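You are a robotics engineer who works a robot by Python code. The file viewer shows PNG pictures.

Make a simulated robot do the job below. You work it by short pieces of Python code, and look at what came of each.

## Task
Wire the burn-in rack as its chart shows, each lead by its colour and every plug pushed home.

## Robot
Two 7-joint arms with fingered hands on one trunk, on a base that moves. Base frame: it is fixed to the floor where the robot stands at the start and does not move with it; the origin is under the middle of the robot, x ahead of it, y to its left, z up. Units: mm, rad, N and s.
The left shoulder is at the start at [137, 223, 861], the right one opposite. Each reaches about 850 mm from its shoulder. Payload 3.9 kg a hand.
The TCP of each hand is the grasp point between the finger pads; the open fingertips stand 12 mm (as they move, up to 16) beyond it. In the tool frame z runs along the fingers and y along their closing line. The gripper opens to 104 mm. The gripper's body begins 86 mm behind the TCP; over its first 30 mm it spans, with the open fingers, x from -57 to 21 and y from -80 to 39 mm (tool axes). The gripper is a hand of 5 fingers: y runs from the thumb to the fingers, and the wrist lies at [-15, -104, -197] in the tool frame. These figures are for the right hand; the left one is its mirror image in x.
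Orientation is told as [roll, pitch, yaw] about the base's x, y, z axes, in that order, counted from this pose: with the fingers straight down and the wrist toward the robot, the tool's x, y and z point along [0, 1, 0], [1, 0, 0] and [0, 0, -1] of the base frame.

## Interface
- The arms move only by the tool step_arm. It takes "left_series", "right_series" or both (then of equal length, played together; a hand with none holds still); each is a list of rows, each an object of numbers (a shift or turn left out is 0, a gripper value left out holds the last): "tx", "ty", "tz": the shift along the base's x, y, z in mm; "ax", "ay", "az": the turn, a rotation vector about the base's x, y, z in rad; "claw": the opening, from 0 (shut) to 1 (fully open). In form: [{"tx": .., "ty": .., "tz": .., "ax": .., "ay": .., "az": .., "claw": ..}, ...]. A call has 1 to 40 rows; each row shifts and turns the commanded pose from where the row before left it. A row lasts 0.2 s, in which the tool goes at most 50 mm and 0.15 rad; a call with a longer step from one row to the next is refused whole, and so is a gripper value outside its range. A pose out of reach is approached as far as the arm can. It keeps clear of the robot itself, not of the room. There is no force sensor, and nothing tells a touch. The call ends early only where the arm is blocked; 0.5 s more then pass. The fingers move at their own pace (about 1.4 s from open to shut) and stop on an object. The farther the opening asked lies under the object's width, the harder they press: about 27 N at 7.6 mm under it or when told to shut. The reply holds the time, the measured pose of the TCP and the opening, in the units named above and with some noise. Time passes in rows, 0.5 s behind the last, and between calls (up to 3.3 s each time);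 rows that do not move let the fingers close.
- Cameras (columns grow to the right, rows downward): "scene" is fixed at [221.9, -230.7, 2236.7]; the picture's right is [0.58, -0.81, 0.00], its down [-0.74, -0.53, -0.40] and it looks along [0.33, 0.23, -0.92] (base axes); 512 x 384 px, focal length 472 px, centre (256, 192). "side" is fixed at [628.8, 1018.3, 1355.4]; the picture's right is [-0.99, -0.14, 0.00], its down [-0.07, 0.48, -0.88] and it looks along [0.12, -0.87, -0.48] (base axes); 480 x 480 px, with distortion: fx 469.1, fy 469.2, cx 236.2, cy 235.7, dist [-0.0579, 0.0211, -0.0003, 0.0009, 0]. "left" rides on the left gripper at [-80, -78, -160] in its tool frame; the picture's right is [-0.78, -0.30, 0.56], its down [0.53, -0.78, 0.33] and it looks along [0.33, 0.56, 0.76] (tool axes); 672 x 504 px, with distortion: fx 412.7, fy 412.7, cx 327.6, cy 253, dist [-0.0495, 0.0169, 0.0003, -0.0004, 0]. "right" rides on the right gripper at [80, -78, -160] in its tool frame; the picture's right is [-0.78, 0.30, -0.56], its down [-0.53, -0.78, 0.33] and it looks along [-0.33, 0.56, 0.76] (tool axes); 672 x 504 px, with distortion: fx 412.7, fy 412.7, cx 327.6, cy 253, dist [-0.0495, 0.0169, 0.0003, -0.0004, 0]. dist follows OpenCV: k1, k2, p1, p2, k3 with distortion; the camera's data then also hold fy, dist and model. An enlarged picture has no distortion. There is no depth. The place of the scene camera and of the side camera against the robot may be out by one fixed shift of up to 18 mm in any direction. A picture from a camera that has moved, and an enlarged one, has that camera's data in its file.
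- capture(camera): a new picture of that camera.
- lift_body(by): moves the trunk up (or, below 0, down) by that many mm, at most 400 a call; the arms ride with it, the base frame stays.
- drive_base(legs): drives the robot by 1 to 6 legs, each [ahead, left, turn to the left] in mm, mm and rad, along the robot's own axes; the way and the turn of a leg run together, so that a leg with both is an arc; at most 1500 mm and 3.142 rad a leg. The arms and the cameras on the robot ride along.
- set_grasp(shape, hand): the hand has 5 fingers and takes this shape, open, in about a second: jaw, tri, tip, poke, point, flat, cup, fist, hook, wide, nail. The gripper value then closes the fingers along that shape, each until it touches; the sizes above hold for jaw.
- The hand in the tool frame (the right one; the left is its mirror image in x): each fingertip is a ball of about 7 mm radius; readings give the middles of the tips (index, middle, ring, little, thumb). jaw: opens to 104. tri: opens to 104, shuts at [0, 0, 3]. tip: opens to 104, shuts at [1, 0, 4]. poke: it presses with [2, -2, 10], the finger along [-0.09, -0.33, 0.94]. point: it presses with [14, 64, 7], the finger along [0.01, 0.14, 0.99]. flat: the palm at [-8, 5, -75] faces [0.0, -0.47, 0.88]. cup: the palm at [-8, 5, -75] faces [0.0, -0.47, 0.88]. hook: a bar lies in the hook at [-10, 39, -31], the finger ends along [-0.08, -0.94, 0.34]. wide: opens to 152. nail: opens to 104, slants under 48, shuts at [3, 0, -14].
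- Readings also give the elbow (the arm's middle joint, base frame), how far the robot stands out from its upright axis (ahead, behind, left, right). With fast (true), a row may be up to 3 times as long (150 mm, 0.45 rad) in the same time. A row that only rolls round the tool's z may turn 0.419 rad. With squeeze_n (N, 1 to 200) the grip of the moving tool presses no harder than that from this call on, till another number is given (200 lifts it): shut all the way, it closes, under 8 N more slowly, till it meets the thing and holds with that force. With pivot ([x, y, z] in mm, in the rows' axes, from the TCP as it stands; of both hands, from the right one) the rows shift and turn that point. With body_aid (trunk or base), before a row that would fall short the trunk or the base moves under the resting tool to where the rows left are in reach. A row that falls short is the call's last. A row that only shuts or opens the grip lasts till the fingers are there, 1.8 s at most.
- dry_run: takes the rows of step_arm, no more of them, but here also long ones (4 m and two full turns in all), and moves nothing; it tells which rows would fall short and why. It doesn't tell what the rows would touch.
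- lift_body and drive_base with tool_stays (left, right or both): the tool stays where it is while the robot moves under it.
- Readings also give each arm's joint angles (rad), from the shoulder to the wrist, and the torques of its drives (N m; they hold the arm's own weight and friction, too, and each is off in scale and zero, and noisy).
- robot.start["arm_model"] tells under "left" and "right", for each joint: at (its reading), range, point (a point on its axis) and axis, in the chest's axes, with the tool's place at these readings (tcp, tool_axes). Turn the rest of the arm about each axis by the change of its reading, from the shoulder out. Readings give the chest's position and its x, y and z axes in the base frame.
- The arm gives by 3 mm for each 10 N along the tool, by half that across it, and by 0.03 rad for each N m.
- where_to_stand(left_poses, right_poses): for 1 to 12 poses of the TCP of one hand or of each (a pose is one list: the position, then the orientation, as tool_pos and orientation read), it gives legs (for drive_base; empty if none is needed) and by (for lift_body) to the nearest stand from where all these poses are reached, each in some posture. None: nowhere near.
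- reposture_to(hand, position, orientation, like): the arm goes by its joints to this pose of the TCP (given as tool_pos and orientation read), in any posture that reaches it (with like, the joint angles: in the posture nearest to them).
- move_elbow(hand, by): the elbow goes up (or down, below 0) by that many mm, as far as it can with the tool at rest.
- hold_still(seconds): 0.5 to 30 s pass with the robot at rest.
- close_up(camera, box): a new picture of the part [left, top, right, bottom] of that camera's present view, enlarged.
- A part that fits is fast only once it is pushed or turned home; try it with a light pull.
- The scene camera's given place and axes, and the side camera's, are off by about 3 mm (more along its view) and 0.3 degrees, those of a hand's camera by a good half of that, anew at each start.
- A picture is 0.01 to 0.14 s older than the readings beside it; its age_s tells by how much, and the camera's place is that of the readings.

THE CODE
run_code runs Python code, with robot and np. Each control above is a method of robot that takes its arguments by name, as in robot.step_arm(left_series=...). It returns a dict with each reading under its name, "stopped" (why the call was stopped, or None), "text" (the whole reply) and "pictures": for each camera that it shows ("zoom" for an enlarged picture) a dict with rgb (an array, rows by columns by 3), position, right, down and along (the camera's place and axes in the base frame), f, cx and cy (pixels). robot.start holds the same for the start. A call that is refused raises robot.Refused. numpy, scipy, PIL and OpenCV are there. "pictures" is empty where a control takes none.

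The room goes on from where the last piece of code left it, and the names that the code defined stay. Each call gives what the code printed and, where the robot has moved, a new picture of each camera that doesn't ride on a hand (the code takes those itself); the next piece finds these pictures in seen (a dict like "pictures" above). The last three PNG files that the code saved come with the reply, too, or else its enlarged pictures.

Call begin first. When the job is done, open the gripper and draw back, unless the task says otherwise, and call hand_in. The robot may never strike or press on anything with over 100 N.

Request:
begin()

```text
The code runs in /workdir/runs/start0.
clock: 0.0
left_tool_pos: [572.3, 260.4, 1103.7]
left_orientation: [0.001, 0.002, 0.0]
left_opening: 103.9
left_shape: jaw
left_fingertips: [[-6.0, 58.0, 2.5], [11.2, 59.4, 4.5], [27.8, 59.9, 0.5], [42.9, 56.5, -18.8], [0.4, -58.9, 1.4]]
left_joint angles: [2.763, 0.602, -1.152, 1.14, 1.426, -2.014, 0.518]
left_joint torques: [11.58, -4.02, 3.05, 0.23, -0.23, 0.56, -0.04]
left_elbow: [342.6, 394.2, 1054.1]
right_tool_pos: [446.4, -165.9, 1078.7]
right_orientation: [0.002, 0.002, 0.0]
right_opening: 103.6
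right_shape: jaw
right_fingertips: [[5.8, 57.8, 3.2], [-11.0, 58.0, 3.1], [-27.3, 58.8, -0.1], [-42.9, 57.2, -18.3], [0.7, -58.6, 2.0]]
right_joint angles: [2.958, 0.653, -1.272, 1.614, -1.314, 2.012, -2.087]
right_joint torques: [8.17, -3.66, 3.3, -3.23, -0.65, -0.41, 0.03]
right_elbow: [298.6, -405.9, 1082.5]
trunk travel left (down, up): [-25.0, 366.0]
robot x, y, heading: [-3.1, 0.6, -0.002]
stands out: [648.0, 462.0, 470.0, 482.0]
chest position: [104.6, 0.4, 878.8]
chest axes: [[0.8896, -0.0001, -0.4568], [0.0, 1.0, -0.0002], [0.4568, 0.0002, 0.8896]]
at 0 s; pictures: scene, side
```

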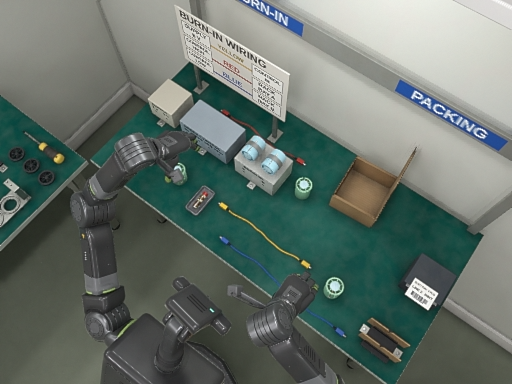

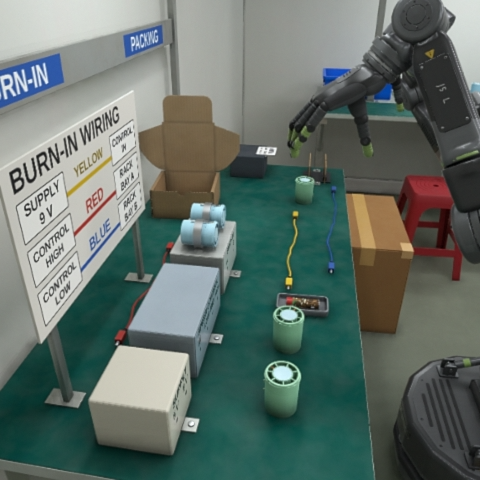

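```python
import numpy as np, cv2, json
from PIL import Image
print(robot.start.keys())
print(robot.start['arm_model'])
for k,v in robot.start['pictures'].items():
    print(k,{a:b for a,b in v.items() if a!='rgb'})
def save(p,name):
    Image.fromarray(np.asarray(p['rgb']).astype(np.uint8)).save(name)
r=robot.close_up(camera='side',box=[0,80,160,340]); save(r['pictures']['zoom'],'a.png')
r=robot.close_up(camera='scene',box=[140,70,320,220]); save(r['pictures']['zoom'],'b.png')
r=robot.capture(camera='left'); save(r['pictures']['left'],'c.png')
print({a:b for a,b in r['pictures']['left'].items() if a!='rgb'})
```

```text
dict_keys(['stopped', 'text', 'clock', 'left_tool_pos', 'left_orientation', 'left_opening', 'left_shape', 'left_fingertips', 'left_joint angles', 'left_joint torques', 'left_elbow', 'right_tool_pos', 'right_orientation', 'right_opening', 'right_shape', 'right_fingertips', 'right_joint angles', 'right_joint torques', 'right_elbow', 'trunk travel left (down, up)', 'robot x, y, heading', 'stands out', 'chest position', 'chest axes', 'pictures', 'arm_model'])
{'left': {'at': [2.76338, 0.60266, -1.15122, 1.1397, 1.42558, -2.01428, 0.51749], 'range': [[-1.15192, 2.96706], [-0.40143, 2.56563], [-2.56563, 2.56563], [0.03491, 2.51327], [-2.86234, 2.86234], [-2.00713, 2.00713], [-3.00197, 3.00197]], 'point': [[36.8, 153.4, -0.4], [36.8, 222.9, -0.4], [66.4, 278.6, 75.0], [131.7, 393.5, 263.5], [134.3, 366.8, 358.6], [124.8, 274.9, 542.3], [174.4, 274.9, 518.4]], 'axis': [[0.0001, -1.0, -0.0002], [-0.9306, -0.0001, 0.366], [-0.3015, -0.5667, -0.7668], [0.9344, -0.3355, -0.1194], [0.0463, 0.4468, -0.8934], [-0.2142, -0.8691, -0.4458], [-0.9012, -0.0002, 0.4334]], 'slides': [False, False, False, False, False, False, False], 'tcp': [308.1, 260.0, 415.0], 'tool_axes':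 [[-0.0003, 1.0, -0.0001], [0.8885, 0.0003, 0.4589], [0.4589, 0.0001, -0.8885]]}, 'right': {'at': [2.95746, 0.65345, -1.27182, 1.61513, -1.31353, 2.01324, -2.08811], 'range': [[-1.15192, 2.96706], [-0.40143, 2.56563], [-2.56563, 2.56563], [0.03491, 2.51327], [-2.86234, 2.86234], [-2.00713, 2.00713], [-3.00197, 3.00197]], 'point': [[36.8, -153.7, -0.4], [36.8, -223.2, -0.4], [50.8, -283.0, 76.3], [79.8, -407.2, 267.9], [64.0, -342.8, 341.1], [24.6, -181.4, 462.3], [74.1, -181.3, 438.4]], 'axis': [[0.0001, -1.0, -0.0002], [0.9837, 0.0001, -0.1796], [0.1427, -0.608, 0.781], [-0.9722, -0.234, -0.0046], [-0.1917, 0.7849, 0.5893], [-0.3772, 0.4954, -0.7825], [0.9009, 0.0004, -0.434]], 'slides': [False, False, False, False, False, False, False], 'tcp': [207.8, -166.2, 334.8], 'tool_axes': [[0.0, 1.0, 0.001], [0.8888, -0.0005, 0.4583], [0.4583, 0.0009, -0.8888]]}}
scene {'position': array([ 221.9, -230.7, 2236.7]), 'right': array([ 0.5815, -0.8135,  0.    ]), 'down': array([-0.7448, -0.5324, -0.4022]), 'along': array([ 0.3272,  0.2339, -0.9156]), 'f': 472.1, 'cx': 256.0, 'cy': 192.0, 'age_s': 0.098}
right {'position': array([ 368.6,  -86.4, 1239.1]), 'right': array([ 0.2961, -0.7773,  0.5549]), 'down': array([-0.7782, -0.5333, -0.3316]), 'along': array([ 0.5538, -0.3337, -0.7629]), 'f': 412.7, 'cx': 327.6, 'cy': 253.0, 'fy': 412.7, 'dist': array([-0.0495,  0.0169,  0.0003, -0.0004,  0.    ]), 'model': 'radial', 'age_s': 0.106}
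left {'position': array([ 494.7,  181. , 1265.9]), 'right': array([-0.2955, -0.7767, -0.5564]), 'down': array([-0.7776,  0.5339, -0.3323]), 'along': array([ 0.5551,  0.3344, -0.7616]), 'f': 412.7, 'cx': 327.6, 'cy': 253.0, 'fy': 412.7, 'dist': array([-0.0495,  0.0169,  0.0003, -0.0004,  0.    ]), 'model': 'radial', 'age_s': 0.081}
side {'position': array([ 628.8, 1018.3, 1355.4]), 'right': array([-0.9908, -0.1356,  0.    ]), 'down': array([-0.0651,  0.4755, -0.8773]), 'along': array([ 0.1189, -0.8692, -0.4799]), 'f': 469.1, 'cx': 236.2, 'cy': 235.7, 'fy': 469.2, 'dist': array([-0.0579,  0.0211, -0.0003,  0.0009,  0.    ]), 'model': 'radial', 'age_s': 0.085}
{'position': array([ 494.7,  181. , 1265.9]), 'right': array([-0.2955, -0.7767, -0.5564]), 'down': array([-0.7776,  0.5339, -0.3323]), 'along': array([ 0.5551,  0.3344, -0.7616]), 'f': 412.7, 'cx': 327.6, 'cy': 253.0, 'fy': 412.7, 'dist': array([-0.0495,  0.0169,  0.0003, -0.0004,  0.    ]), 'model': 'radial', 'age_s': 0.081}
at 0 s; pictures: a.png, b.png, c.png
```

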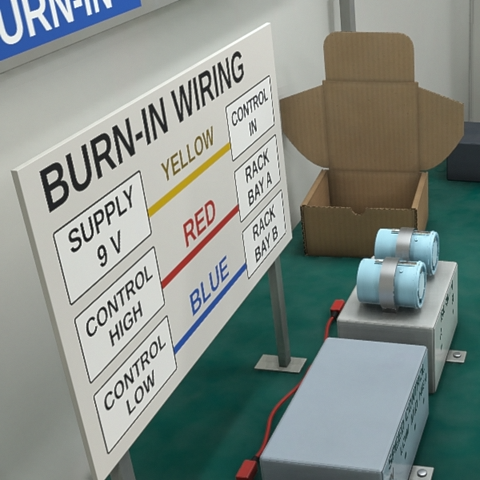

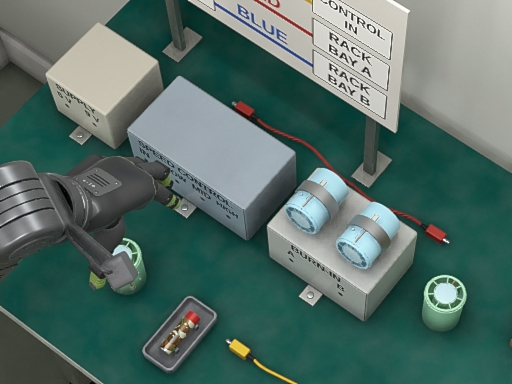

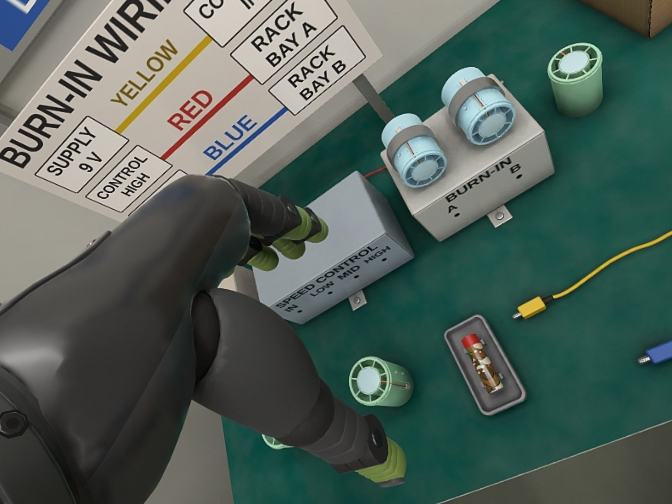

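```python
r=robot.close_up(camera='left',box=[260,170,540,380]); save(r['pictures']['zoom'],'a.png')
r=robot.close_up(camera='left',box=[490,270,672,400]); save(r['pictures']['zoom'],'b.png')
print({a:b for a,b in r['pictures']['zoom'].items() if a!='rgb'})
r=robot.capture(camera='right'); save(r['pictures']['right'],'c.png')
```

```text
{'position': array([ 494.7,  181. , 1265.9]), 'right': array([-0.2955, -0.7767, -0.5564]), 'down': array([-0.7776,  0.5339, -0.3323]), 'along': array([ 0.5551,  0.3344, -0.7616]), 'f': 1445.6, 'cx': -573.4, 'cy': -42.7, 'age_s': 0.081}
at 0 s; pictures: a.png, b.png, c.png
```

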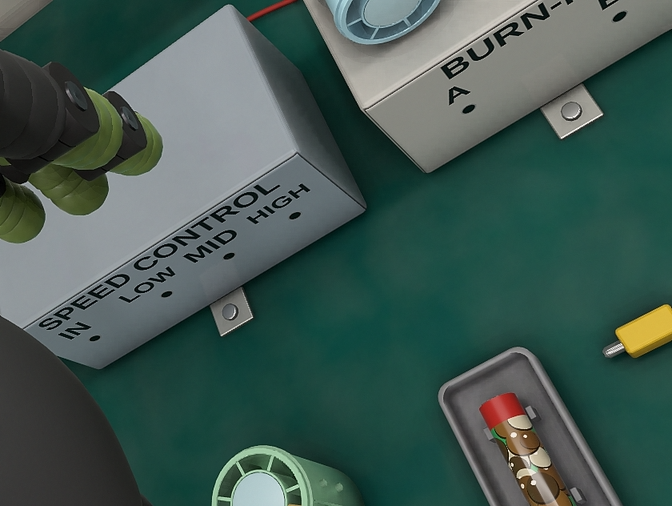

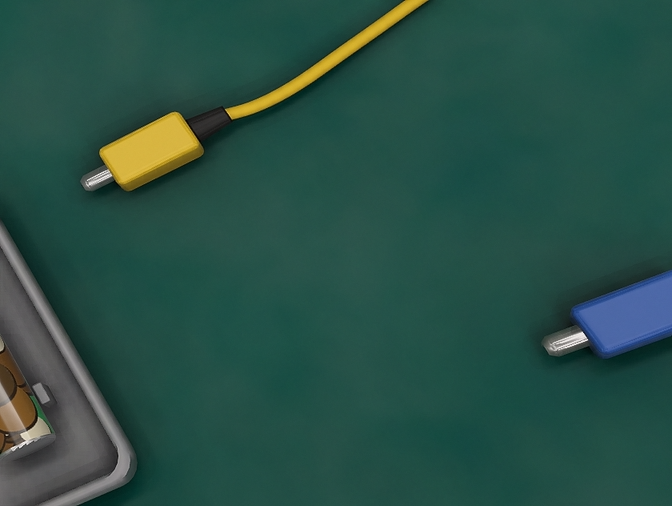

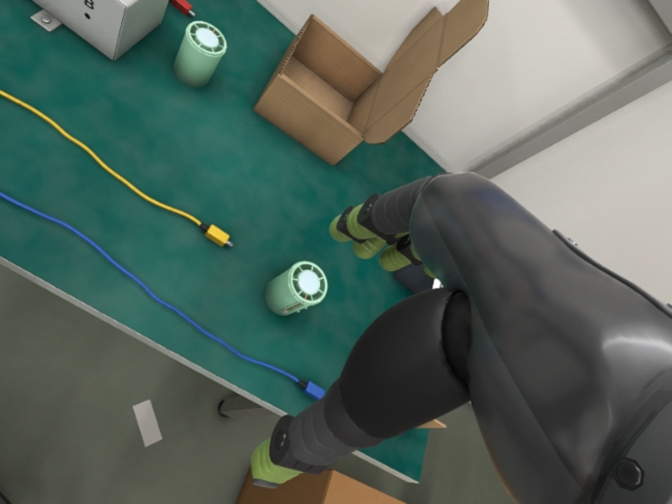

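```python
from scipy.spatial.transform import Rotation as Rot
from scipy.optimize import least_squares
np.set_printoptions(precision=2,suppress=True,linewidth=150)
def Kd(p):
    K=np.array([[p['f'],0,p['cx']],[0,p.get('fy',p['f']),p['cy']],[0,0,1.]])
    return K,np.array(p.get('dist',np.zeros(5)),float)
def Rc(p):
    M=np.stack([p['right'],p['down'],p['along']],1).astype(float)
    U,_,V=np.linalg.svd(M); return U@V
def ray(p,u,v):
    K,d=Kd(p)
    x=cv2.undistortPoints(np.array([[[u,v]]],float),K,d)[0,0]
    r=Rc(p)@np.array([x[0],x[1],1]); return np.array(p['position'],float),r/np.linalg.norm(r)
def proj(p,X):
    K,d=Kd(p); X=np.atleast_2d(np.array(X,float))
    Xc=(X-p['position'])@Rc(p)
    return cv2.projectPoints(Xc,np.zeros(3),np.zeros(3),K,d)[0][:,0]
def onz(p,u,v,z):
    o,r=ray(p,u,v); return o+r*(z-o[2])/r[2]
def onplane(p,u,v,P,n):
    o,r=ray(p,u,v); return o+r*np.dot(np.array(P)-o,n)/np.dot(r,n)
def tri(obs):
    A=np.zeros((3,3));b=np.zeros(3);rs=[]
    for p,u,v in obs:
        o,r=ray(p,u,v);M=np.eye(3)-np.outer(r,r);A+=M;b+=M@o;rs.append((o,M))
    X=np.linalg.solve(A,b)
    return X,np.array([np.linalg.norm(M@(X-o)) for o,M in rs])
def cap(c): return robot.capture(camera=c)['pictures'][c]
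def zoom(c,box): return robot.close_up(camera=c,box=[int(b) for b in box])['pictures']['zoom']
S0=robot.start['pictures']
L0=cap('left');R0=cap('right')
zs=zoom('side',[160,190,360,390]); save(zs,'a.png')
zs2=zoom('scene',[170,140,370,350]); save(zs2,'b.png')
zs3=zoom('side',[70,280,270,480]); save(zs3,'c.png')
print(tri([(L0,515,318),(S0['side'],289,289),(S0['scene'],219,202)]))
print(tri([(L0,640,361),(S0['side'],332,275),(S0['scene'],220,237)]))
print(tri([(R0,232,245),(S0['side'],296,210),(S0['scene'],311,269)]))
print(tri([(L0,499,215),(S0['side'],236,273),(S0['scene'],249,186)]))
print(tri([(L0,359,299),(S0['side'],216,338),(S0['scene'],203,151)]))
```

```text
(array([630.03, 212.47, 794.51]), array([6.18, 1.93, 7.2 ]))
(array([539.37, 138.22, 789.54]), array([4.28, 3.09, 4.73]))
(array([ 621.67, -156.19,  798.24]), array([3.84, 2.46, 2.39]))
(array([743.38, 165.77, 792.37]), array([4.94, 2.52, 4.51]))
(array([754.16, 376.15, 786.84]), array([5.9 , 0.65, 6.31]))
at 0 s; pictures: a.png, b.png, c.png
```

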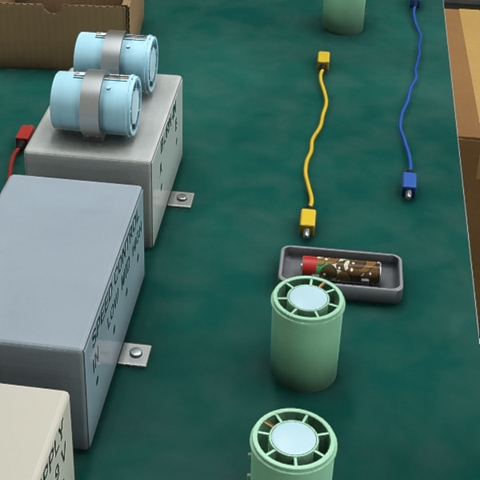

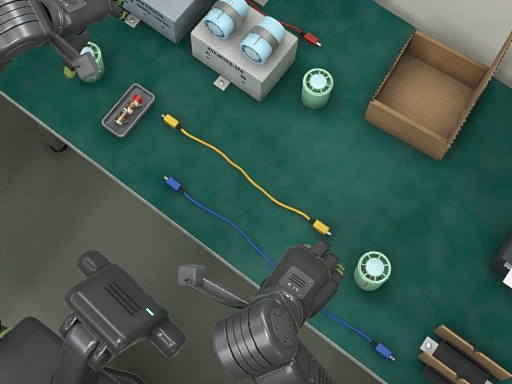

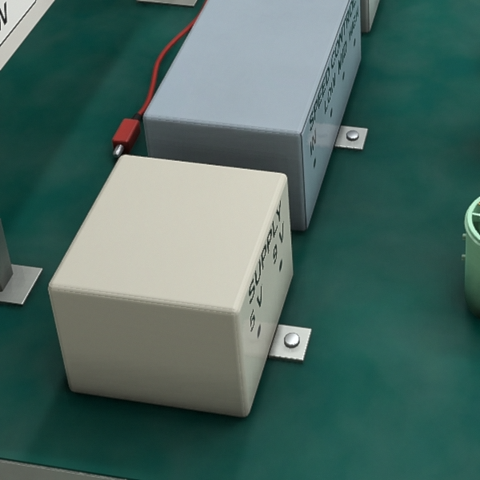

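```python
R00=np.array([[0,1,0],[1,0,0],[0,0,-1.]]).T
ST={}
def upd(r):
    for k,v in r.items():
        if k not in('pictures',): ST[k]=v
    if r.get('stopped'): print('STOPPED:',r['stopped'])
    return r
upd(robot.start)
def o2R(o): return Rot.from_euler('xyz',o).as_matrix()@R00
def R2o(R): return Rot.from_matrix(R@R00.T).as_euler('xyz')
def pose(h): return np.array(ST[h+'_tool_pos'],float),o2R(ST[h+'_orientation'])
def show(h=None):
    for k in ([h] if h else ['left','right']):
        print(k,ST[k+'_tool_pos'],ST[k+'_orientation'],'open',ST[k+'_opening'],'q',ST[k+'_joint angles'],'elbow',ST[k+'_elbow'])
r=upd(robot.lift_body(by=200)); print(r['text'])
for s in ['tip','nail','tri']:
    r=upd(robot.set_grasp(shape=s,hand='right')); print(s,r['right_fingertips'],r['right_opening'])
    for c in [0.4,0.18]:
        r=upd(robot.step_arm(right_series=[{'claw':c}])); print(s,c,r['right_fingertips'],r['right_opening'])
print(r['pictures'].keys())
print(r['text'])
save(cap('left'),'a.png');save(cap('right'),'b.png')
```

```text
clock: 3.1
left_tool_pos: [573.2, 260.8, 1302.6]
left_orientation: [0.003, 0.0, 0.0]
left_opening: 103.9
left_shape: jaw
left_fingertips: [[-6.0, 58.0, 2.5], [11.2, 59.4, 4.5], [27.8, 59.9, 0.5], [42.9, 56.5, -18.8], [0.4, -58.9, 1.4]]
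left_joint angles: [2.135, 0.408, -0.805, 0.89, 0.96, -1.963, 0.288]
left_joint torques: [15.98, -1.5, 2.43, 2.64, 0.03, 0.55, 0.06]
left_elbow: [310.7, 338.1, 1253.1]
right_tool_pos: [448.3, -165.9, 1276.8]
right_orientation: [-0.001, 0.006, -0.002]
right_opening: 103.6
right_shape: jaw
right_fingertips: [[5.8, 57.8, 3.2], [-11.0, 58.0, 3.1], [-27.3, 58.8, -0.1], [-42.9, 57.2, -18.3], [0.7, -58.6, 2.0]]
right_joint angles: [2.313, 0.6, -1.182, 1.529, -1.592, 1.957, -2.217]
right_joint torques: [11.75, -2.79, 4.38, -1.68, -0.49, -0.36, 0.07]
right_elbow: [259.5, -394.4, 1273.9]
trunk travel left (down, up): [-225.0, 166.0]
robot x, y, heading: [-3.1, 0.6, -0.002]
stands out: [649.0, 405.0, 416.0, 470.0]
chest position: [1.6, 0.9, 1106.4]
chest axes: [[0.9944, 0.0, -0.1059], [0.0, 1.0, -0.0001], [0.1059, 0.0001, 0.9944]]
tip [[0.3, 58.2, 1.6], [-9.2, -3.3, -46.4], [-25.3, -7.2, -49.6], [-37.0, -9.3, -55.2], [0.7, -58.6, 2.0]] 97.8
tip 0.4 [[0.1, 27.3, 3.7], [-9.4, -3.9, -46.7], [-24.8, -7.0, -54.8], [-36.7, -8.3, -60.9], [-0.3, -28.7, 2.7]] 40.5
tip 0.18 [[-0.3, 16.6, 3.7], [-9.0, -5.0, -45.5], [-25.3, -8.0, -55.7], [-35.5, -8.5, -61.7], [-0.1, -16.6, 4.1]] 17.8
nail [[-0.2, 58.3, 1.6], [-8.9, -4.4, -46.4], [-25.2, -7.0, -55.1], [-35.5, -8.5, -61.7], [0.2, -57.7, 2.3]] 90.4
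nail 0.4 [[1.2, 27.7, -13.9], [-8.9, -4.4, -46.4], [-26.3, -7.6, -55.1], [-35.5, -8.5, -61.7], [1.2, -30.0, -15.0]] 41.3
nail 0.18 [[2.7, 14.2, -15.0], [-9.1, -4.2, -48.1], [-25.1, -7.4, -56.2], [-35.5, -8.5, -61.7], [2.3, -16.4, -16.0]] 17.1
tri [[7.9, 55.8, 4.6], [-9.1, 55.2, 4.2], [-25.0, -7.1, -55.0], [-37.2, -7.8, -62.1], [0.8, -57.1, 3.4]] 96.2
tri 0.4 [[9.3, 28.7, 4.2], [-8.8, 27.6, 4.1], [-25.0, -7.1, -55.0], [-37.2, -7.8, -62.1], [-0.5, -27.7, 3.4]] 39.5
tri 0.18 [[6.7, 15.6, 4.0], [-9.0, 15.8, 4.0], [-25.0, -7.1, -55.0], [-35.8, -8.0, -61.7], [0.0, -17.1, 3.5]] 16.9
dict_keys([])
clock: 16.2
left_tool_pos: [572.8, 261.0, 1303.9]
left_orientation: [0.003, -0.002, 0.002]
left_opening: 103.9
left_shape: jaw
left_fingertips: [[-6.0, 58.0, 2.5], [11.2, 59.4, 4.5], [27.8, 59.9, 0.5], [42.9, 56.5, -18.8], [0.4, -58.9, 1.4]]
left_joint angles: [2.138, 0.408, -0.805, 0.888, 0.96, -1.962, 0.286]
left_joint torques: [15.37, -1.69, 2.49, 2.71, -0.11, 0.66, 0.0]
left_elbow: [307.4, 341.3, 1251.8]
right_tool_pos: [444.4, -166.0, 1279.2]
right_orientation: [-0.001, 0.004, -0.002]
right_opening: 16.9
right_shape: tri
right_fingertips: [[6.7, 15.6, 4.0], [-9.0, 15.8, 4.0], [-25.0, -7.1, -55.0], [-35.8, -8.0, -61.7], [0.0, -17.1, 3.5]]
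right_joint angles: [2.316, 0.599, -1.18, 1.529, -1.59, 1.96, -2.217]
right_joint torques: [11.24, -2.4, 4.37, -2.11, -0.56, -0.46, 0.04]
right_elbow: [261.2, -393.1, 1276.5]
right joints allow a turn about the tool's z of: [1.396, -0.873]
trunk travel left (down, up): [-225.0, 166.0]
robot x, y, heading: [-3.1, 0.6, -0.002]
stands out: [648.0, 406.0, 415.0, 470.0]
chest position: [1.1, -0.5, 1105.9]
chest axes: [[0.9945, 0.0, -0.1052], [0.0, 1.0, -0.0001], [0.1052, 0.0001, 0.9945]]
at 16 s; pictures: scene, side, a.png, b.png
```

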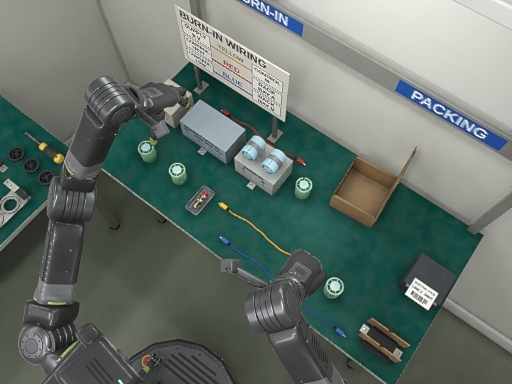

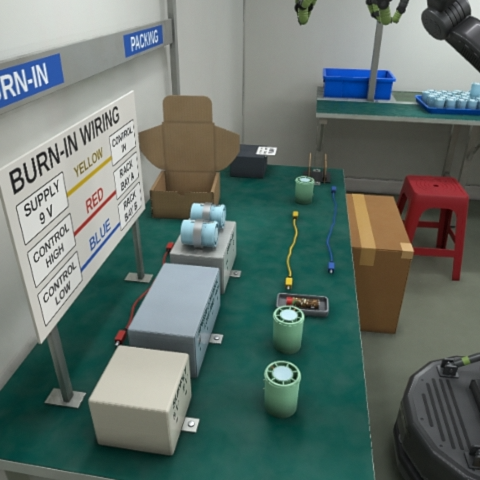

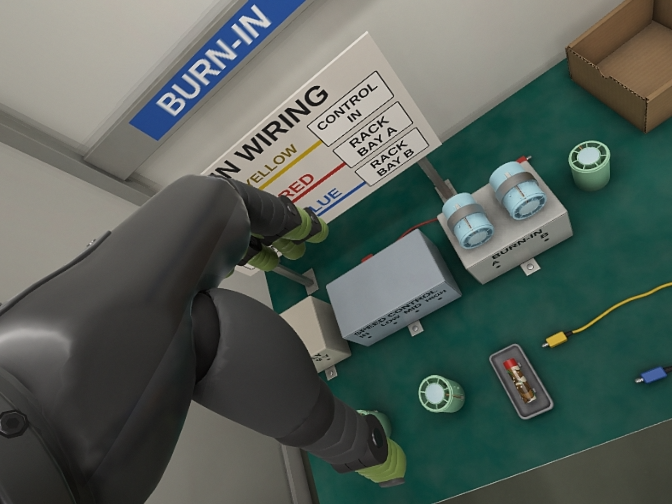

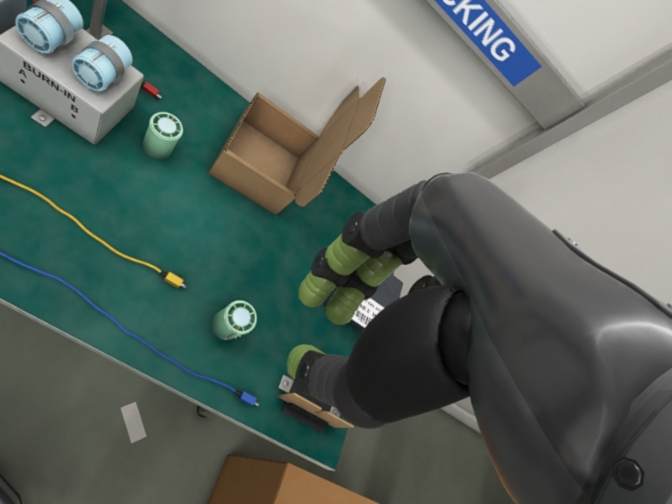

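```python
AM=robot.start['arm_model']
def fk_chest(h,q,full=False):
    m=AM[h]; R=np.eye(3);t=np.zeros(3);pts=[]
    for i in range(7):
        a=np.array(m['axis'][i]);a=a/np.linalg.norm(a);p=np.array(m['point'][i])
        pts.append(R@p+t)
        Ri=Rot.from_rotvec(a*(q[i]-m['at'][i])).as_matrix()
        t=R@(p-Ri@p)+t;R=R@Ri
    T=np.array(m['tool_axes']).T;U,_,V=np.linalg.svd(T);T=U@V
    if full: return R@np.array(m['tcp'])+t,R@T,np.array(pts)
    return R@np.array(m['tcp'])+t,R@T
def chest(): 
    C=np.array(ST['chest axes']).T;U,_,V=np.linalg.svd(C)
    return np.array(ST['chest position'],float),U@V
def fk(h,q,ch=None,full=False):
    c,C=ch or chest(); o=fk_chest(h,q,True)
    if full: return c+C@o[0],C@o[1],c+o[2]@C.T
    return c+C@o[0],C@o[1]
for h in ['left','right']:
    p,R=fk(h,ST[h+'_joint angles']);print(p,R2o(R),pose(h)[0])
def rows_to(p0,R0_,p1,R1,step=40,rstep=0.12,n=None):
    d=np.array(p1,float)-p0; rv=Rot.from_matrix(R1@R0_.T).as_rotvec()
    n=n or max(1,int(np.ceil(max(np.linalg.norm(d)/step,np.linalg.norm(rv)/rstep))))
    return [dict(tx=d[0]/n,ty=d[1]/n,tz=d[2]/n,ax=rv[0]/n,ay=rv[1]/n,az=rv[2]/n) for _ in range(n)]
def play(h,rows,**kw):
    for i in range(0,len(rows),40):
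        r=upd(robot.step_arm(**{h+'_series':[{k:float(v) for k,v in x.items()} for x in rows[i:i+40]]},**kw))
        if r.get('stopped'): break
    return r
def goto(h,p,R=None,step=40,rstep=0.12,claw=None,dry=False,**kw):
    p0,R0_=pose(h); R=R0_ if R is None else R
    rows=rows_to(p0,R0_,p,R,step,rstep)
    if claw is not None: rows[0]['claw']=claw
    if dry:
        r=robot.dry_run(**{h+'_series':[{k:float(v) for k,v in x.items()} for x in rows]}); print(r['text']); return r
    r=play(h,rows,**kw)
    p2,R2=pose(h)
    print(h,'at',p2,np.round(R2o(R2),3).tolist(),'err',p2-p,round(Rot.from_matrix(R2@R.T).magnitude(),3),'q',np.array(ST[h+'_joint angles']))
    return r
L1=cap('left');R1=cap('right')
zs=zoom('left',[290,200,500,380]); save(zs,'a.png');ZL1a=zs
zs=zoom('left',[430,130,630,290]); save(zs,'b.png');ZL1b=zs
zs=zoom('right',[0,0,200,160]); save(zs,'c.png');ZR1=zs
```

```text
[ 567.74  259.84 1305.86] [ 0.   -0.01  0.  ] [ 572.8  261.  1303.9]
[ 440.66 -166.44 1281.19] [-0.  0.  0.] [ 444.4 -166.  1279.2]
at 16 s; pictures: a.png, b.png, c.png
```

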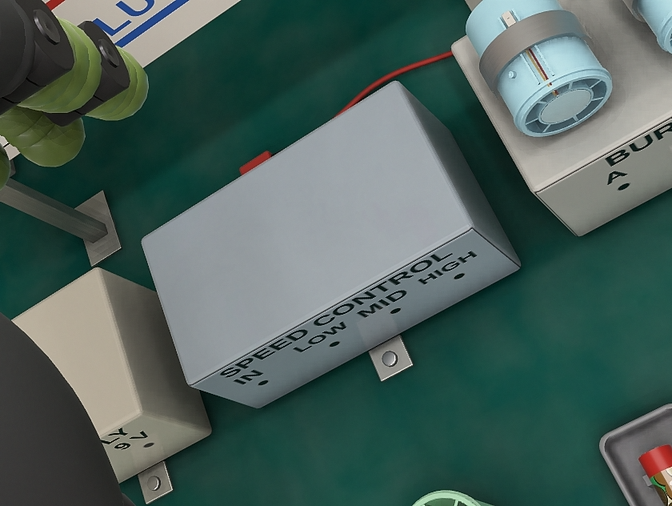

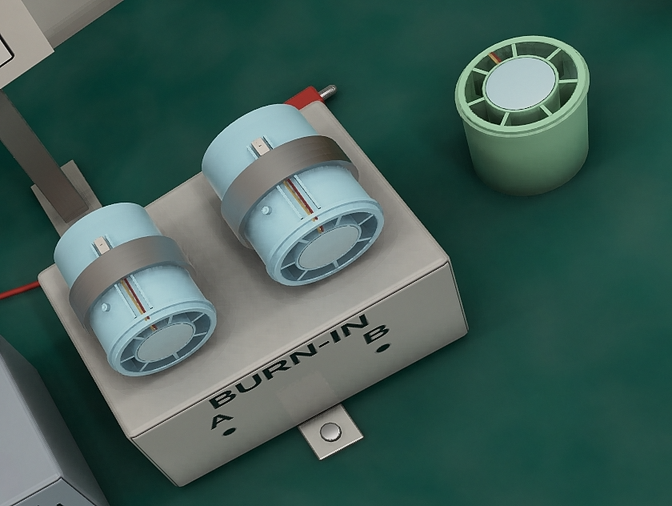

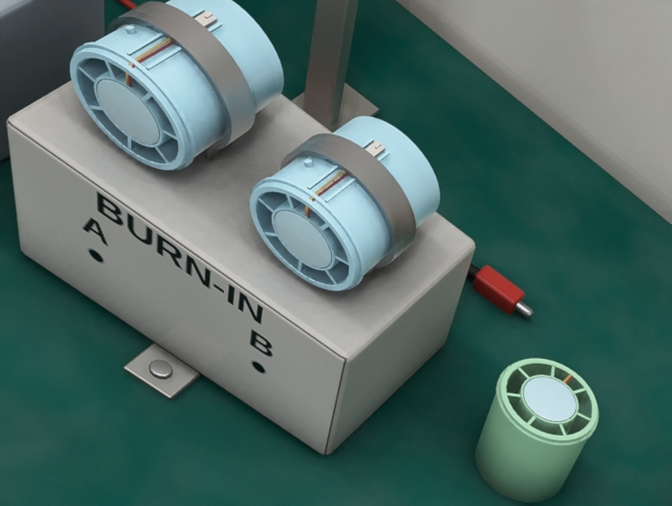

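```python
for n,a,b in [('A',(229,431),(96,255)),('B',(383,348),(259,368)),('TL',(131,438),(7,122)),('TR',(451,262),(346,360)),('BL',(180,486),(20,252)),('BR',(467,333),(326,455)),('screw',(331,432),(161,368)),('redtip',(336,88),(533,315)),('fan',(523,83),(550,399))]:
    print(n,*tri([(ZL1b,*a),(ZR1,*b)]))
save(zoom('left',[520,300,672,414]),'a.png');ZL1c=zoom('left',[520,300,672,414])
ZR1b=zoom('right',[140,255,212,309]);save(ZR1b,'b.png')
ZR1c=zoom('right',[210,370,282,424]);save(ZR1c,'c.png')
```

```text
A [756.06 199.85 823.64] [0.9 0.9]
B [754.51 120.13 821.66] [0.98 0.98]
TL [758.3  237.86 871.17] [0.65 0.65]
TR [753.38  81.49 871.81] [1.22 1.22]
BL [757.92 237.56 785.63] [0.36 0.36]
BR [755.45  82.12 783.47] [1.5 1.5]
screw [742.97 160.16 788.9 ] [1.23 1.23]
redtip [912.94  53.78 789.13] [2. 2.]
fan [819.97   6.67 852.38] [1.22 1.22]
at 16 s; pictures: a.png, b.png, c.png
```

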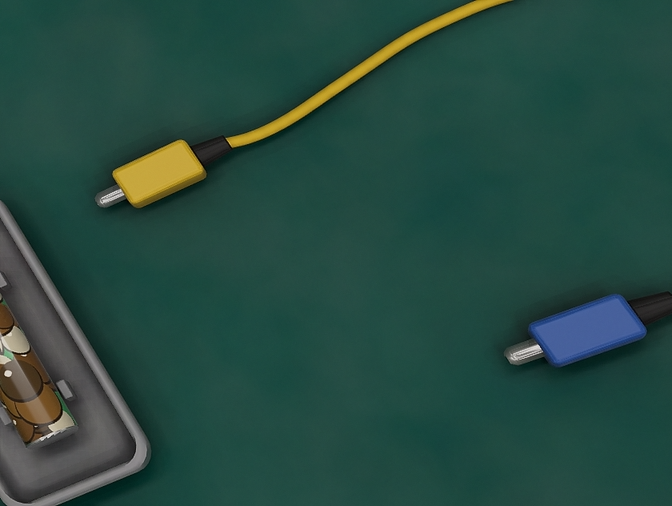

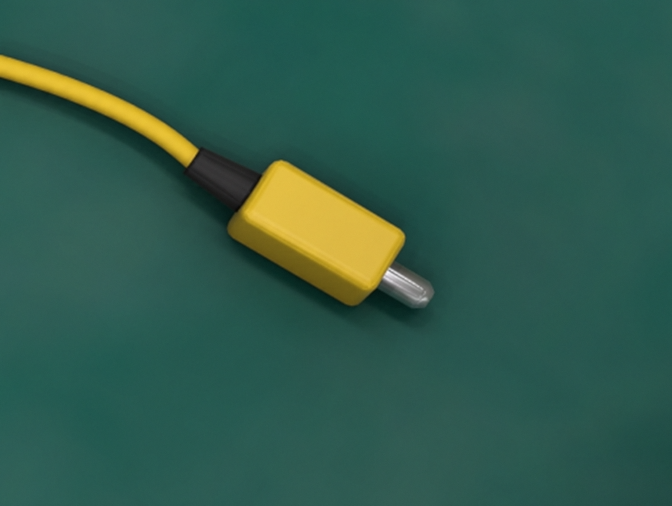

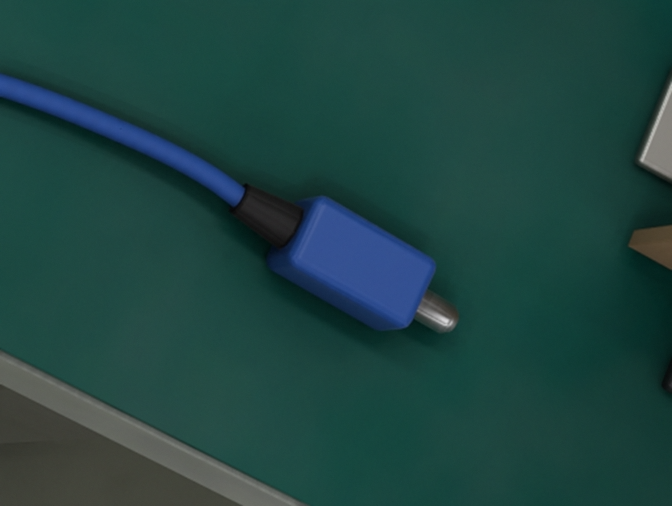

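```python
ZT=785.
for z in [797,800,803]:
    c=[onz(ZR1b,u,v,z) for u,v in [(279,159),(408,234),(372,290),(240,213)]]
    print(z,np.array(c)[:,:2].tolist(),[round(np.linalg.norm(c[i]-c[(i+1)%4]),1) for i in range(4)])
print([onz(ZR1b,u,v,ZT) for u,v in [(226,232),(356,308)]])
print('tip',onz(ZR1b,431,297,792.5),'boot',onz(ZR1b,193,158,792.5))
def ortho(p,x0,x1,y0,y1,z,s=1.0,grid=50):
    xs=np.arange(x1,x0,-1/s);ys=np.arange(y1,y0,-1/s)
    Y,X=np.meshgrid(ys,xs);P=np.stack([X.ravel(),Y.ravel(),np.full(X.size,z)],1)
    K,d=Kd(p);Xc=(P-p['position'])@Rc(p);x=Xc[:,0]/Xc[:,2];y=Xc[:,1]/Xc[:,2];r2=x*x+y*y
    k=1+d[0]*r2+d[1]*r2**2+d[4]*r2**3
    xd=x*k+2*d[2]*x*y+d[3]*(r2+2*x*x);yd=y*k+d[2]*(r2+2*y*y)+2*d[3]*x*y
    u=K[0,0]*xd+K[0,2];v=K[1,1]*yd+K[1,2];u[Xc[:,2]<1]=-99
    im=cv2.remap(np.asarray(p['rgb']).astype(np.uint8),u.reshape(X.shape).astype(np.float32),v.reshape(X.shape).astype(np.float32),cv2.INTER_CUBIC)
    if grid:
        ov=im.copy()
        for gx in np.arange(np.ceil(x0/grid)*grid,x1,grid):
            r=int(round((x1-gx)*s));cv2.line(ov,(0,r),(im.shape[1],r),(255,255,255),1)
        for gy in np.arange(np.ceil(y0/grid)*grid,y1,grid):
            c=int(round((y1-gy)*s));cv2.line(ov,(c,0),(c,im.shape[0]),(255,255,255),1)
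        im=cv2.addWeighted(ov,0.25,im,0.75,0)
        for gx in np.arange(np.ceil(x0/grid)*grid,x1,grid):
            r=int(round((x1-gx)*s));cv2.putText(im,str(int(gx)),(0,r),0,0.35,(255,255,0),1)
        for gy in np.arange(np.ceil(y0/grid)*grid,y1,grid):
            c=int(round((y1-gy)*s));cv2.putText(im,str(int(gy)),(c,10),0,0.35,(255,255,0),1)
    return im
def sv(im,n): Image.fromarray(im).save(n)
sv(ortho(L1,420,1100,-100,750,ZT,1.2),'a.png')
sv(ortho(R1,420,1100,-550,300,ZT,1.2),'b.png')
sv(ortho(seen['scene'],400,1100,-550,750,ZT,0.9),'c.png')
```

```text
797 [[628.1841084121322, -125.19371992987854], [628.0515540085736, -150.0592115899571], [616.031218039001, -149.75250651158194], [616.3578751911052, -124.55600258948954]] [np.float64(24.9), np.float64(12.0), np.float64(25.2), np.float64(11.8)]
800 [[626.9683194148749, -125.00945685088999], [626.8363834610997, -149.75893533059497], [614.8721299299543, -149.45366122459166], [615.1972630206957, -124.37471486356655]] [np.float64(24.7), np.float64(12.0), np.float64(25.1), np.float64(11.8)]
803 [[625.7525304176177, -124.82519377190144], [625.6212129136259, -149.45865907123277], [613.7130418209077, -149.1548159376014], [614.0366508502862, -124.1934271376436]] [np.float64(24.6), np.float64(11.9), np.float64(25.0), np.float64(11.7)]
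[array([ 616.8 , -125.02,  785.  ]), array([ 616.39, -150.21,  785.  ])]
tip [ 621.95 -159.38  792.5 ] boot [ 622.47 -113.5   792.5 ]
at 16 s; pictures: a.png, b.png, c.png
```

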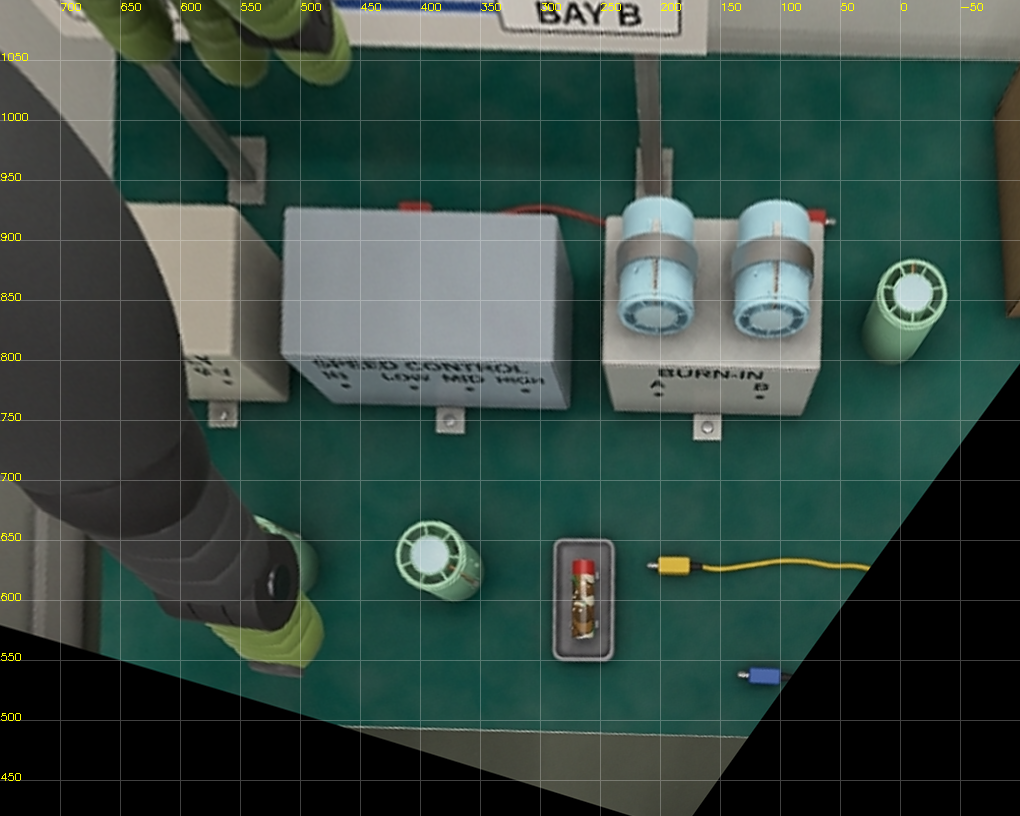

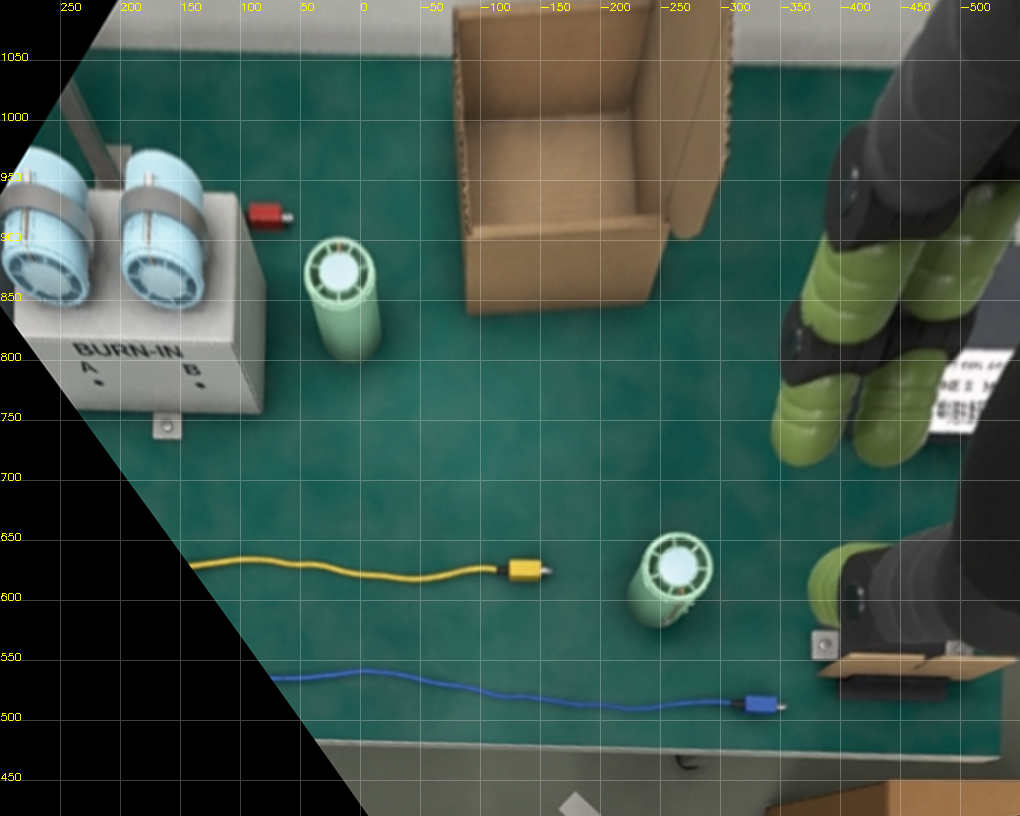

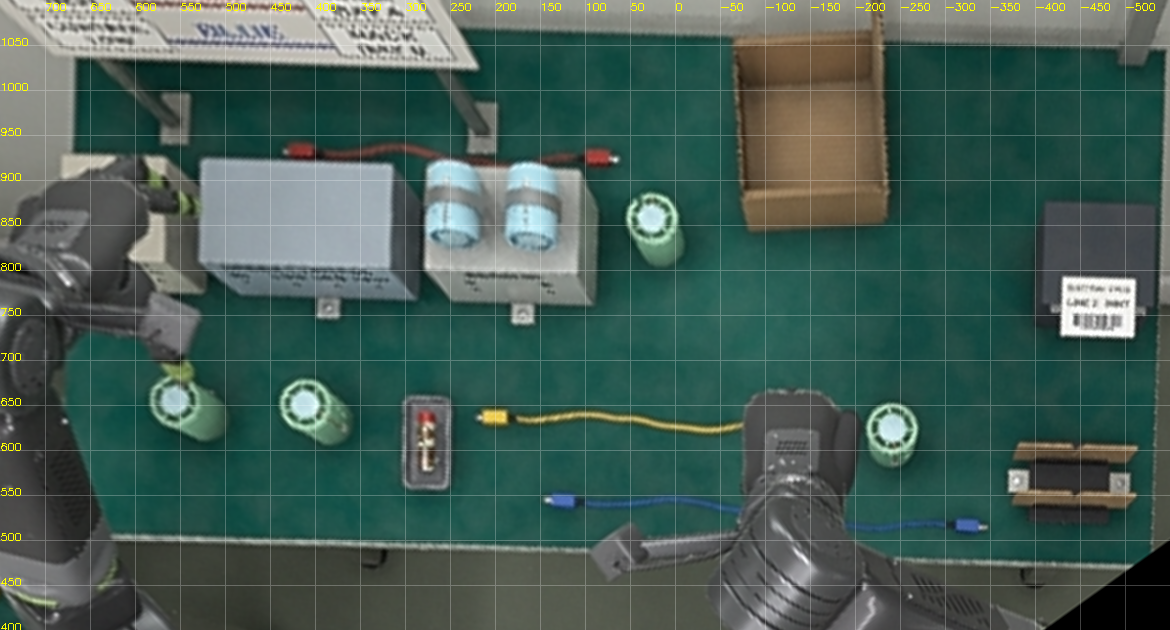

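```python
def Rz(a): return Rot.from_euler('z',a,degrees=True).as_matrix()
def Ry(a): return Rot.from_euler('y',a,degrees=True).as_matrix()
def Rx(a): return Rot.from_euler('x',a,degrees=True).as_matrix()
def graspR(h,az,tilt):
    # plug points along azimuth az (deg); index side forward; fingers tilted forward by tilt
    Rb=Rz(-90 if h=='right' else 90)@R00
    return Rz(az)@Ry(-tilt)@Rb
def ik(h,p,R,ch=None,q0=None,tries=6,w=0.3):
    lim=np.array(AM[h]['range']);mid=lim.mean(1);half=(lim[:,1]-lim[:,0])/2
    best=None;rng=np.random.default_rng(0)
    for k in range(tries if q0 is None else 1):
        qi=np.clip(np.array(q0),lim[:,0]+1e-3,lim[:,1]-1e-3) if q0 is not None else (np.clip(np.array(ST[h+'_joint angles']),lim[:,0]+1e-3,lim[:,1]-1e-3) if k==0 else mid+half*rng.uniform(-.7,.7,7))
        def f(q):
            a,B=fk(h,q,ch)
            return np.r_[(a-p),200*Rot.from_matrix(B@R.T).as_rotvec(),w*((q-mid)/half)**3*3]
        s=least_squares(f,qi,bounds=(lim[:,0],lim[:,1]),max_nfev=60)
        if best is None or s.cost<best.cost: best=s
    q=best.x
    return q,np.linalg.norm(best.fun[:6]),np.min(np.minimum(q-lim[:,0],lim[:,1]-q))
def chest_at(bx,by,hd=0,z=1106,pitch=0.106,cx=4):
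    return np.array([bx,by,0])+Rz(hd)@np.array([cx,0,z]),Rz(hd)@Ry(np.degrees(pitch))
print(graspR('right',0,20),graspR('left',0,20))
print('left table',onz(seen['scene'],86,160,785),onz(seen['scene'],0,98,785),onz(seen['scene'],0,252,785))
print('floor box',onz(seen['side'],360,332,0),onz(seen['side'],398,332,0))
import time;t=time.time()
for (bx,by) in [(150,300),(150,450),(200,400)]:
    ch=chest_at(bx,by);print('base',bx,by)
    for h,n,p,az in [('right','pickY',(627,188,795),90),('right','9V',(752,545,826),0),('right','LOW',(748,392,826),0),('left','pick2',(690,240,795),-90),('left','IN',(750,445,826),0)]:
        q,e,m=ik(h,np.array(p),graspR(h,az,20),ch,tries=3);print(' ',h,n,q,round(e,1),round(m,2),fk(h,q,ch,True)[2][3])
print(time.time()-t)
```

```text
[[ 0.94  0.    0.34]
 [ 0.   -1.    0.  ]
 [ 0.34  0.   -0.94]] [[-0.94  0.    0.34]
 [ 0.    1.    0.  ]
 [-0.34  0.   -0.94]]
left table [496.92 689.27 785.  ] [ 500.2  1126.43  785.  ] [ 97.55 681.42 785.  ]
floor box [ 306.01 -636.27    0.  ] [ 139.07 -657.45    0.  ]
base 150 300
  right pickY [ 1.02  0.86 -1.22  2.07  0.63 -1.08  1.36] 0.0 0.44 [ 376.39 -158.88  968.96]
  right 9V [ 1.48 -0.4  -1.57  0.81 -2.31  1.59 -0.35] 111.0 0.0 [ 478.65  223.23 1044.65]
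  right LOW [ 1.48 -0.4  -1.57  0.63 -2.35  1.8  -0.48] 20.5 0.0 [ 478.59  223.23 1044.34]
  left pick2 [ 1.17  0.3  -1.32  1.63  0.55 -1.19  1.44] 0.0 0.7 [472.3  601.68 952.89]
  left IN [ 1.74  0.22 -1.99  1.33 -1.97  1.66 -0.31] 0.0 0.34 [ 513.91  577.98 1113.8 ]
base 150 450
  right pickY [ 1.09  1.26 -1.31  2.    0.96 -0.7   1.04] 0.0 0.51 [ 292.07  -79.16 1040.25]
  right 9V [ 1.48 -0.4  -1.57  0.62 -2.35  1.79 -0.49] 23.6 0.0 [ 478.68  373.23 1044.78]
  right LOW [ 1.73 -0.03 -2.02  1.12 -1.85  1.67 -0.29] 0.0 0.34 [ 517.32  255.1  1112.9 ]
  left pick2 [ 1.28 -0.14 -1.46  1.19  0.56 -1.14  1.56] 0.0 0.27 [489.12 608.7  981.4 ]
  left IN [ 1.61 -0.21 -1.85  0.86 -2.02  1.77 -0.38] 0.0 0.19 [ 506.27  586.78 1076.28]
base 200 400
  right pickY [ 0.98  1.25 -1.26  2.22  0.71 -0.83  1.3 ] 0.0 0.29 [ 338.07 -127.91 1028.62]
  right 9V [ 1.46 -0.4  -1.57  0.82 -2.31  1.87 -0.33] 36.6 0.0 [ 527.74  323.24 1040.2 ]
  right LOW [ 1.73 -0.11 -1.99  1.21 -1.81  1.76 -0.14] 0.0 0.25 [ 563.82  232.13 1113.34]
  left pick2 [ 1.21  0.05 -1.45  1.57  0.48 -1.3   1.64] 0.0 0.45 [535.6  619.87 957.91]
  left IN [ 1.75 -0.01 -2.01  1.33 -1.83  1.74 -0.12] 0.0 0.27 [ 567.67  602.75 1119.93]
5.1849987506866455
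at 16 s; pictures: none, as the robot has not moved
```

```python
r=upd(robot.drive_base(legs=[[130,30,0]])); print(r['text'])
r=upd(robot.set_grasp(shape='tip',hand='left'))
r=upd(robot.step_arm(left_series=[{'claw':0.13}])); print(r['left_fingertips'],r['left_opening'])
goto('left',[660,330,1080],graspR('left',-60,25),dry=True)
```

```text
clock: 18.2
left_tool_pos: [703.1, 288.7, 1305.6]
left_orientation: [-0.001, -0.001, -0.001]
left_opening: 103.9
left_shape: jaw
left_fingertips: [[-6.0, 58.0, 2.5], [11.2, 59.4, 4.5], [27.8, 59.9, 0.5], [42.9, 56.5, -18.8], [0.4, -58.9, 1.4]]
left_joint angles: [2.138, 0.408, -0.803, 0.887, 0.962, -1.963, 0.288]
left_joint torques: [15.31, -1.61, 2.41, 2.52, -0.14, 0.72, -0.03]
left_elbow: [442.7, 368.6, 1252.5]
right_tool_pos: [575.9, -136.3, 1280.9]
right_orientation: [-0.001, 0.002, -0.002]
right_opening: 16.3
right_shape: tri
right_fingertips: [[6.7, 15.6, 4.0], [-9.0, 15.8, 4.0], [-25.0, -7.1, -55.0], [-35.8, -8.0, -61.7], [0.0, -17.1, 3.5]]
right_joint angles: [2.318, 0.6, -1.18, 1.531, -1.59, 1.962, -2.215]
right_joint torques: [11.09, -2.22, 4.25, -2.0, -0.59, -0.52, 0.05]
right_elbow: [390.9, -364.5, 1274.0]
trunk travel left (down, up): [-222.0, 169.0]
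robot x, y, heading: [132.6, 33.0, -0.003]
stands out: [647.0, 406.0, 415.0, 470.0]
chest position: [132.7, 30.1, 1106.9]
chest axes: [[0.9945, -0.0018, -0.1048], [0.0018, 1.0, -0.0001], [0.1048, -0.0001, 0.9945]]
[[-1.5, 14.3, 3.6], [9.4, -3.3, -46.5], [25.4, -6.7, -54.9], [36.8, -7.7, -62.3], [0.3, -15.0, 3.8]] 13.1
every row is in reach
left fingertips at the last pose, as now bent (base frame): [[674.0, 334.0, 1077.0], [644.0, 352.0, 1119.0], [631.0, 365.0, 1120.0], [624.0, 377.0, 1121.0], [648.0, 320.0, 1078.0]]
at 22 s; pictures: scene, side
```

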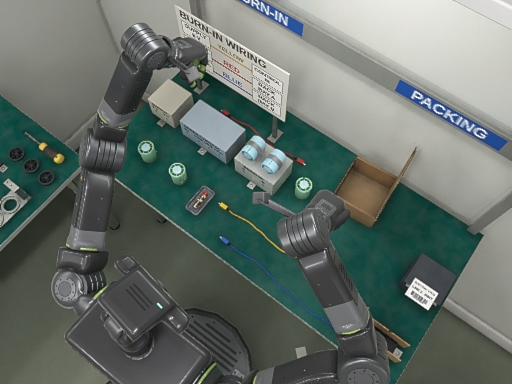

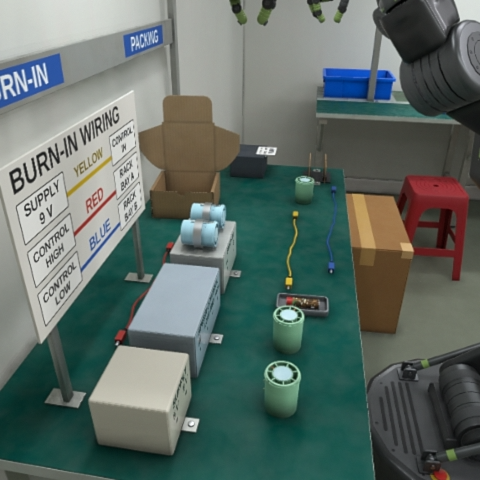

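```python
goto('left',[660,400,1100],graspR('left',-45,25))
goto('left',[660,450,980],graspR('left',0,30))
L2=cap('left');save(L2,'a.png')
uv=proj(S0['side'],pose('left')[0])[0];print(uv)
z=zoom('side',[uv[0]-70,uv[1]-140,uv[0]+130,uv[1]+60]);save(z,'b.png')
print(ST['text'])
```

```text
left at [ 659.4  399.7 1099.5] [-0.443, -0.004, 0.783] err [-0.6 -0.3 -0.5] 0.008 q [ 1.61  1.17 -0.93  1.86  1.11 -1.64  1.46]
left at [660.9 449.4 980.9] [-0.519, 0.003, 1.569] err [ 0.9 -0.6  0.9] 0.006 q [ 1.42  1.12 -1.11  1.94  0.71 -1.9   2.29]
[267.54 274.4 ]
clock: 26.6
left_tool_pos: [660.9, 449.4, 980.9]
left_orientation: [-0.519, 0.003, 1.569]
left_opening: 13.1
left_shape: tip
left_fingertips: [[-1.5, 14.3, 3.6], [9.4, -3.3, -46.5], [25.4, -6.7, -54.9], [36.8, -7.7, -62.3], [0.3, -15.0, 3.8]]
left_joint angles: [1.419, 1.117, -1.112, 1.939, 0.71, -1.895, 2.29]
left_joint torques: [11.61, 2.66, 6.49, 1.25, -0.58, -0.12, -0.07]
left_elbow: [329.8, 537.7, 1071.7]
right_tool_pos: [575.8, -134.9, 1280.7]
right_orientation: [-0.003, 0.004, -0.002]
right_opening: 16.3
right_shape: tri
right_fingertips: [[6.7, 15.6, 4.0], [-9.0, 15.8, 4.0], [-25.0, -7.1, -55.0], [-35.8, -8.0, -61.7], [0.0, -17.1, 3.5]]
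right_joint angles: [2.316, 0.599, -1.18, 1.529, -1.59, 1.96, -2.217]
right_joint torques: [11.0, -2.14, 4.17, -1.79, -0.57, -0.49, 0.07]
right_elbow: [390.5, -364.1, 1276.7]
left joints allow a turn about the tool's z of: [1.745, -0.873]
trunk travel left (down, up): [-222.0, 169.0]
robot x, y, heading: [132.5, 32.9, -0.003]
stands out: [541.0, 406.0, 585.0, 469.0]
chest position: [131.9, 31.0, 1106.4]
chest axes: [[0.9945, -0.0018, -0.1046], [0.0018, 1.0, -0.0008], [0.1047, 0.0007, 0.9945]]
at 27 s; pictures: scene, side, a.png, b.png
```

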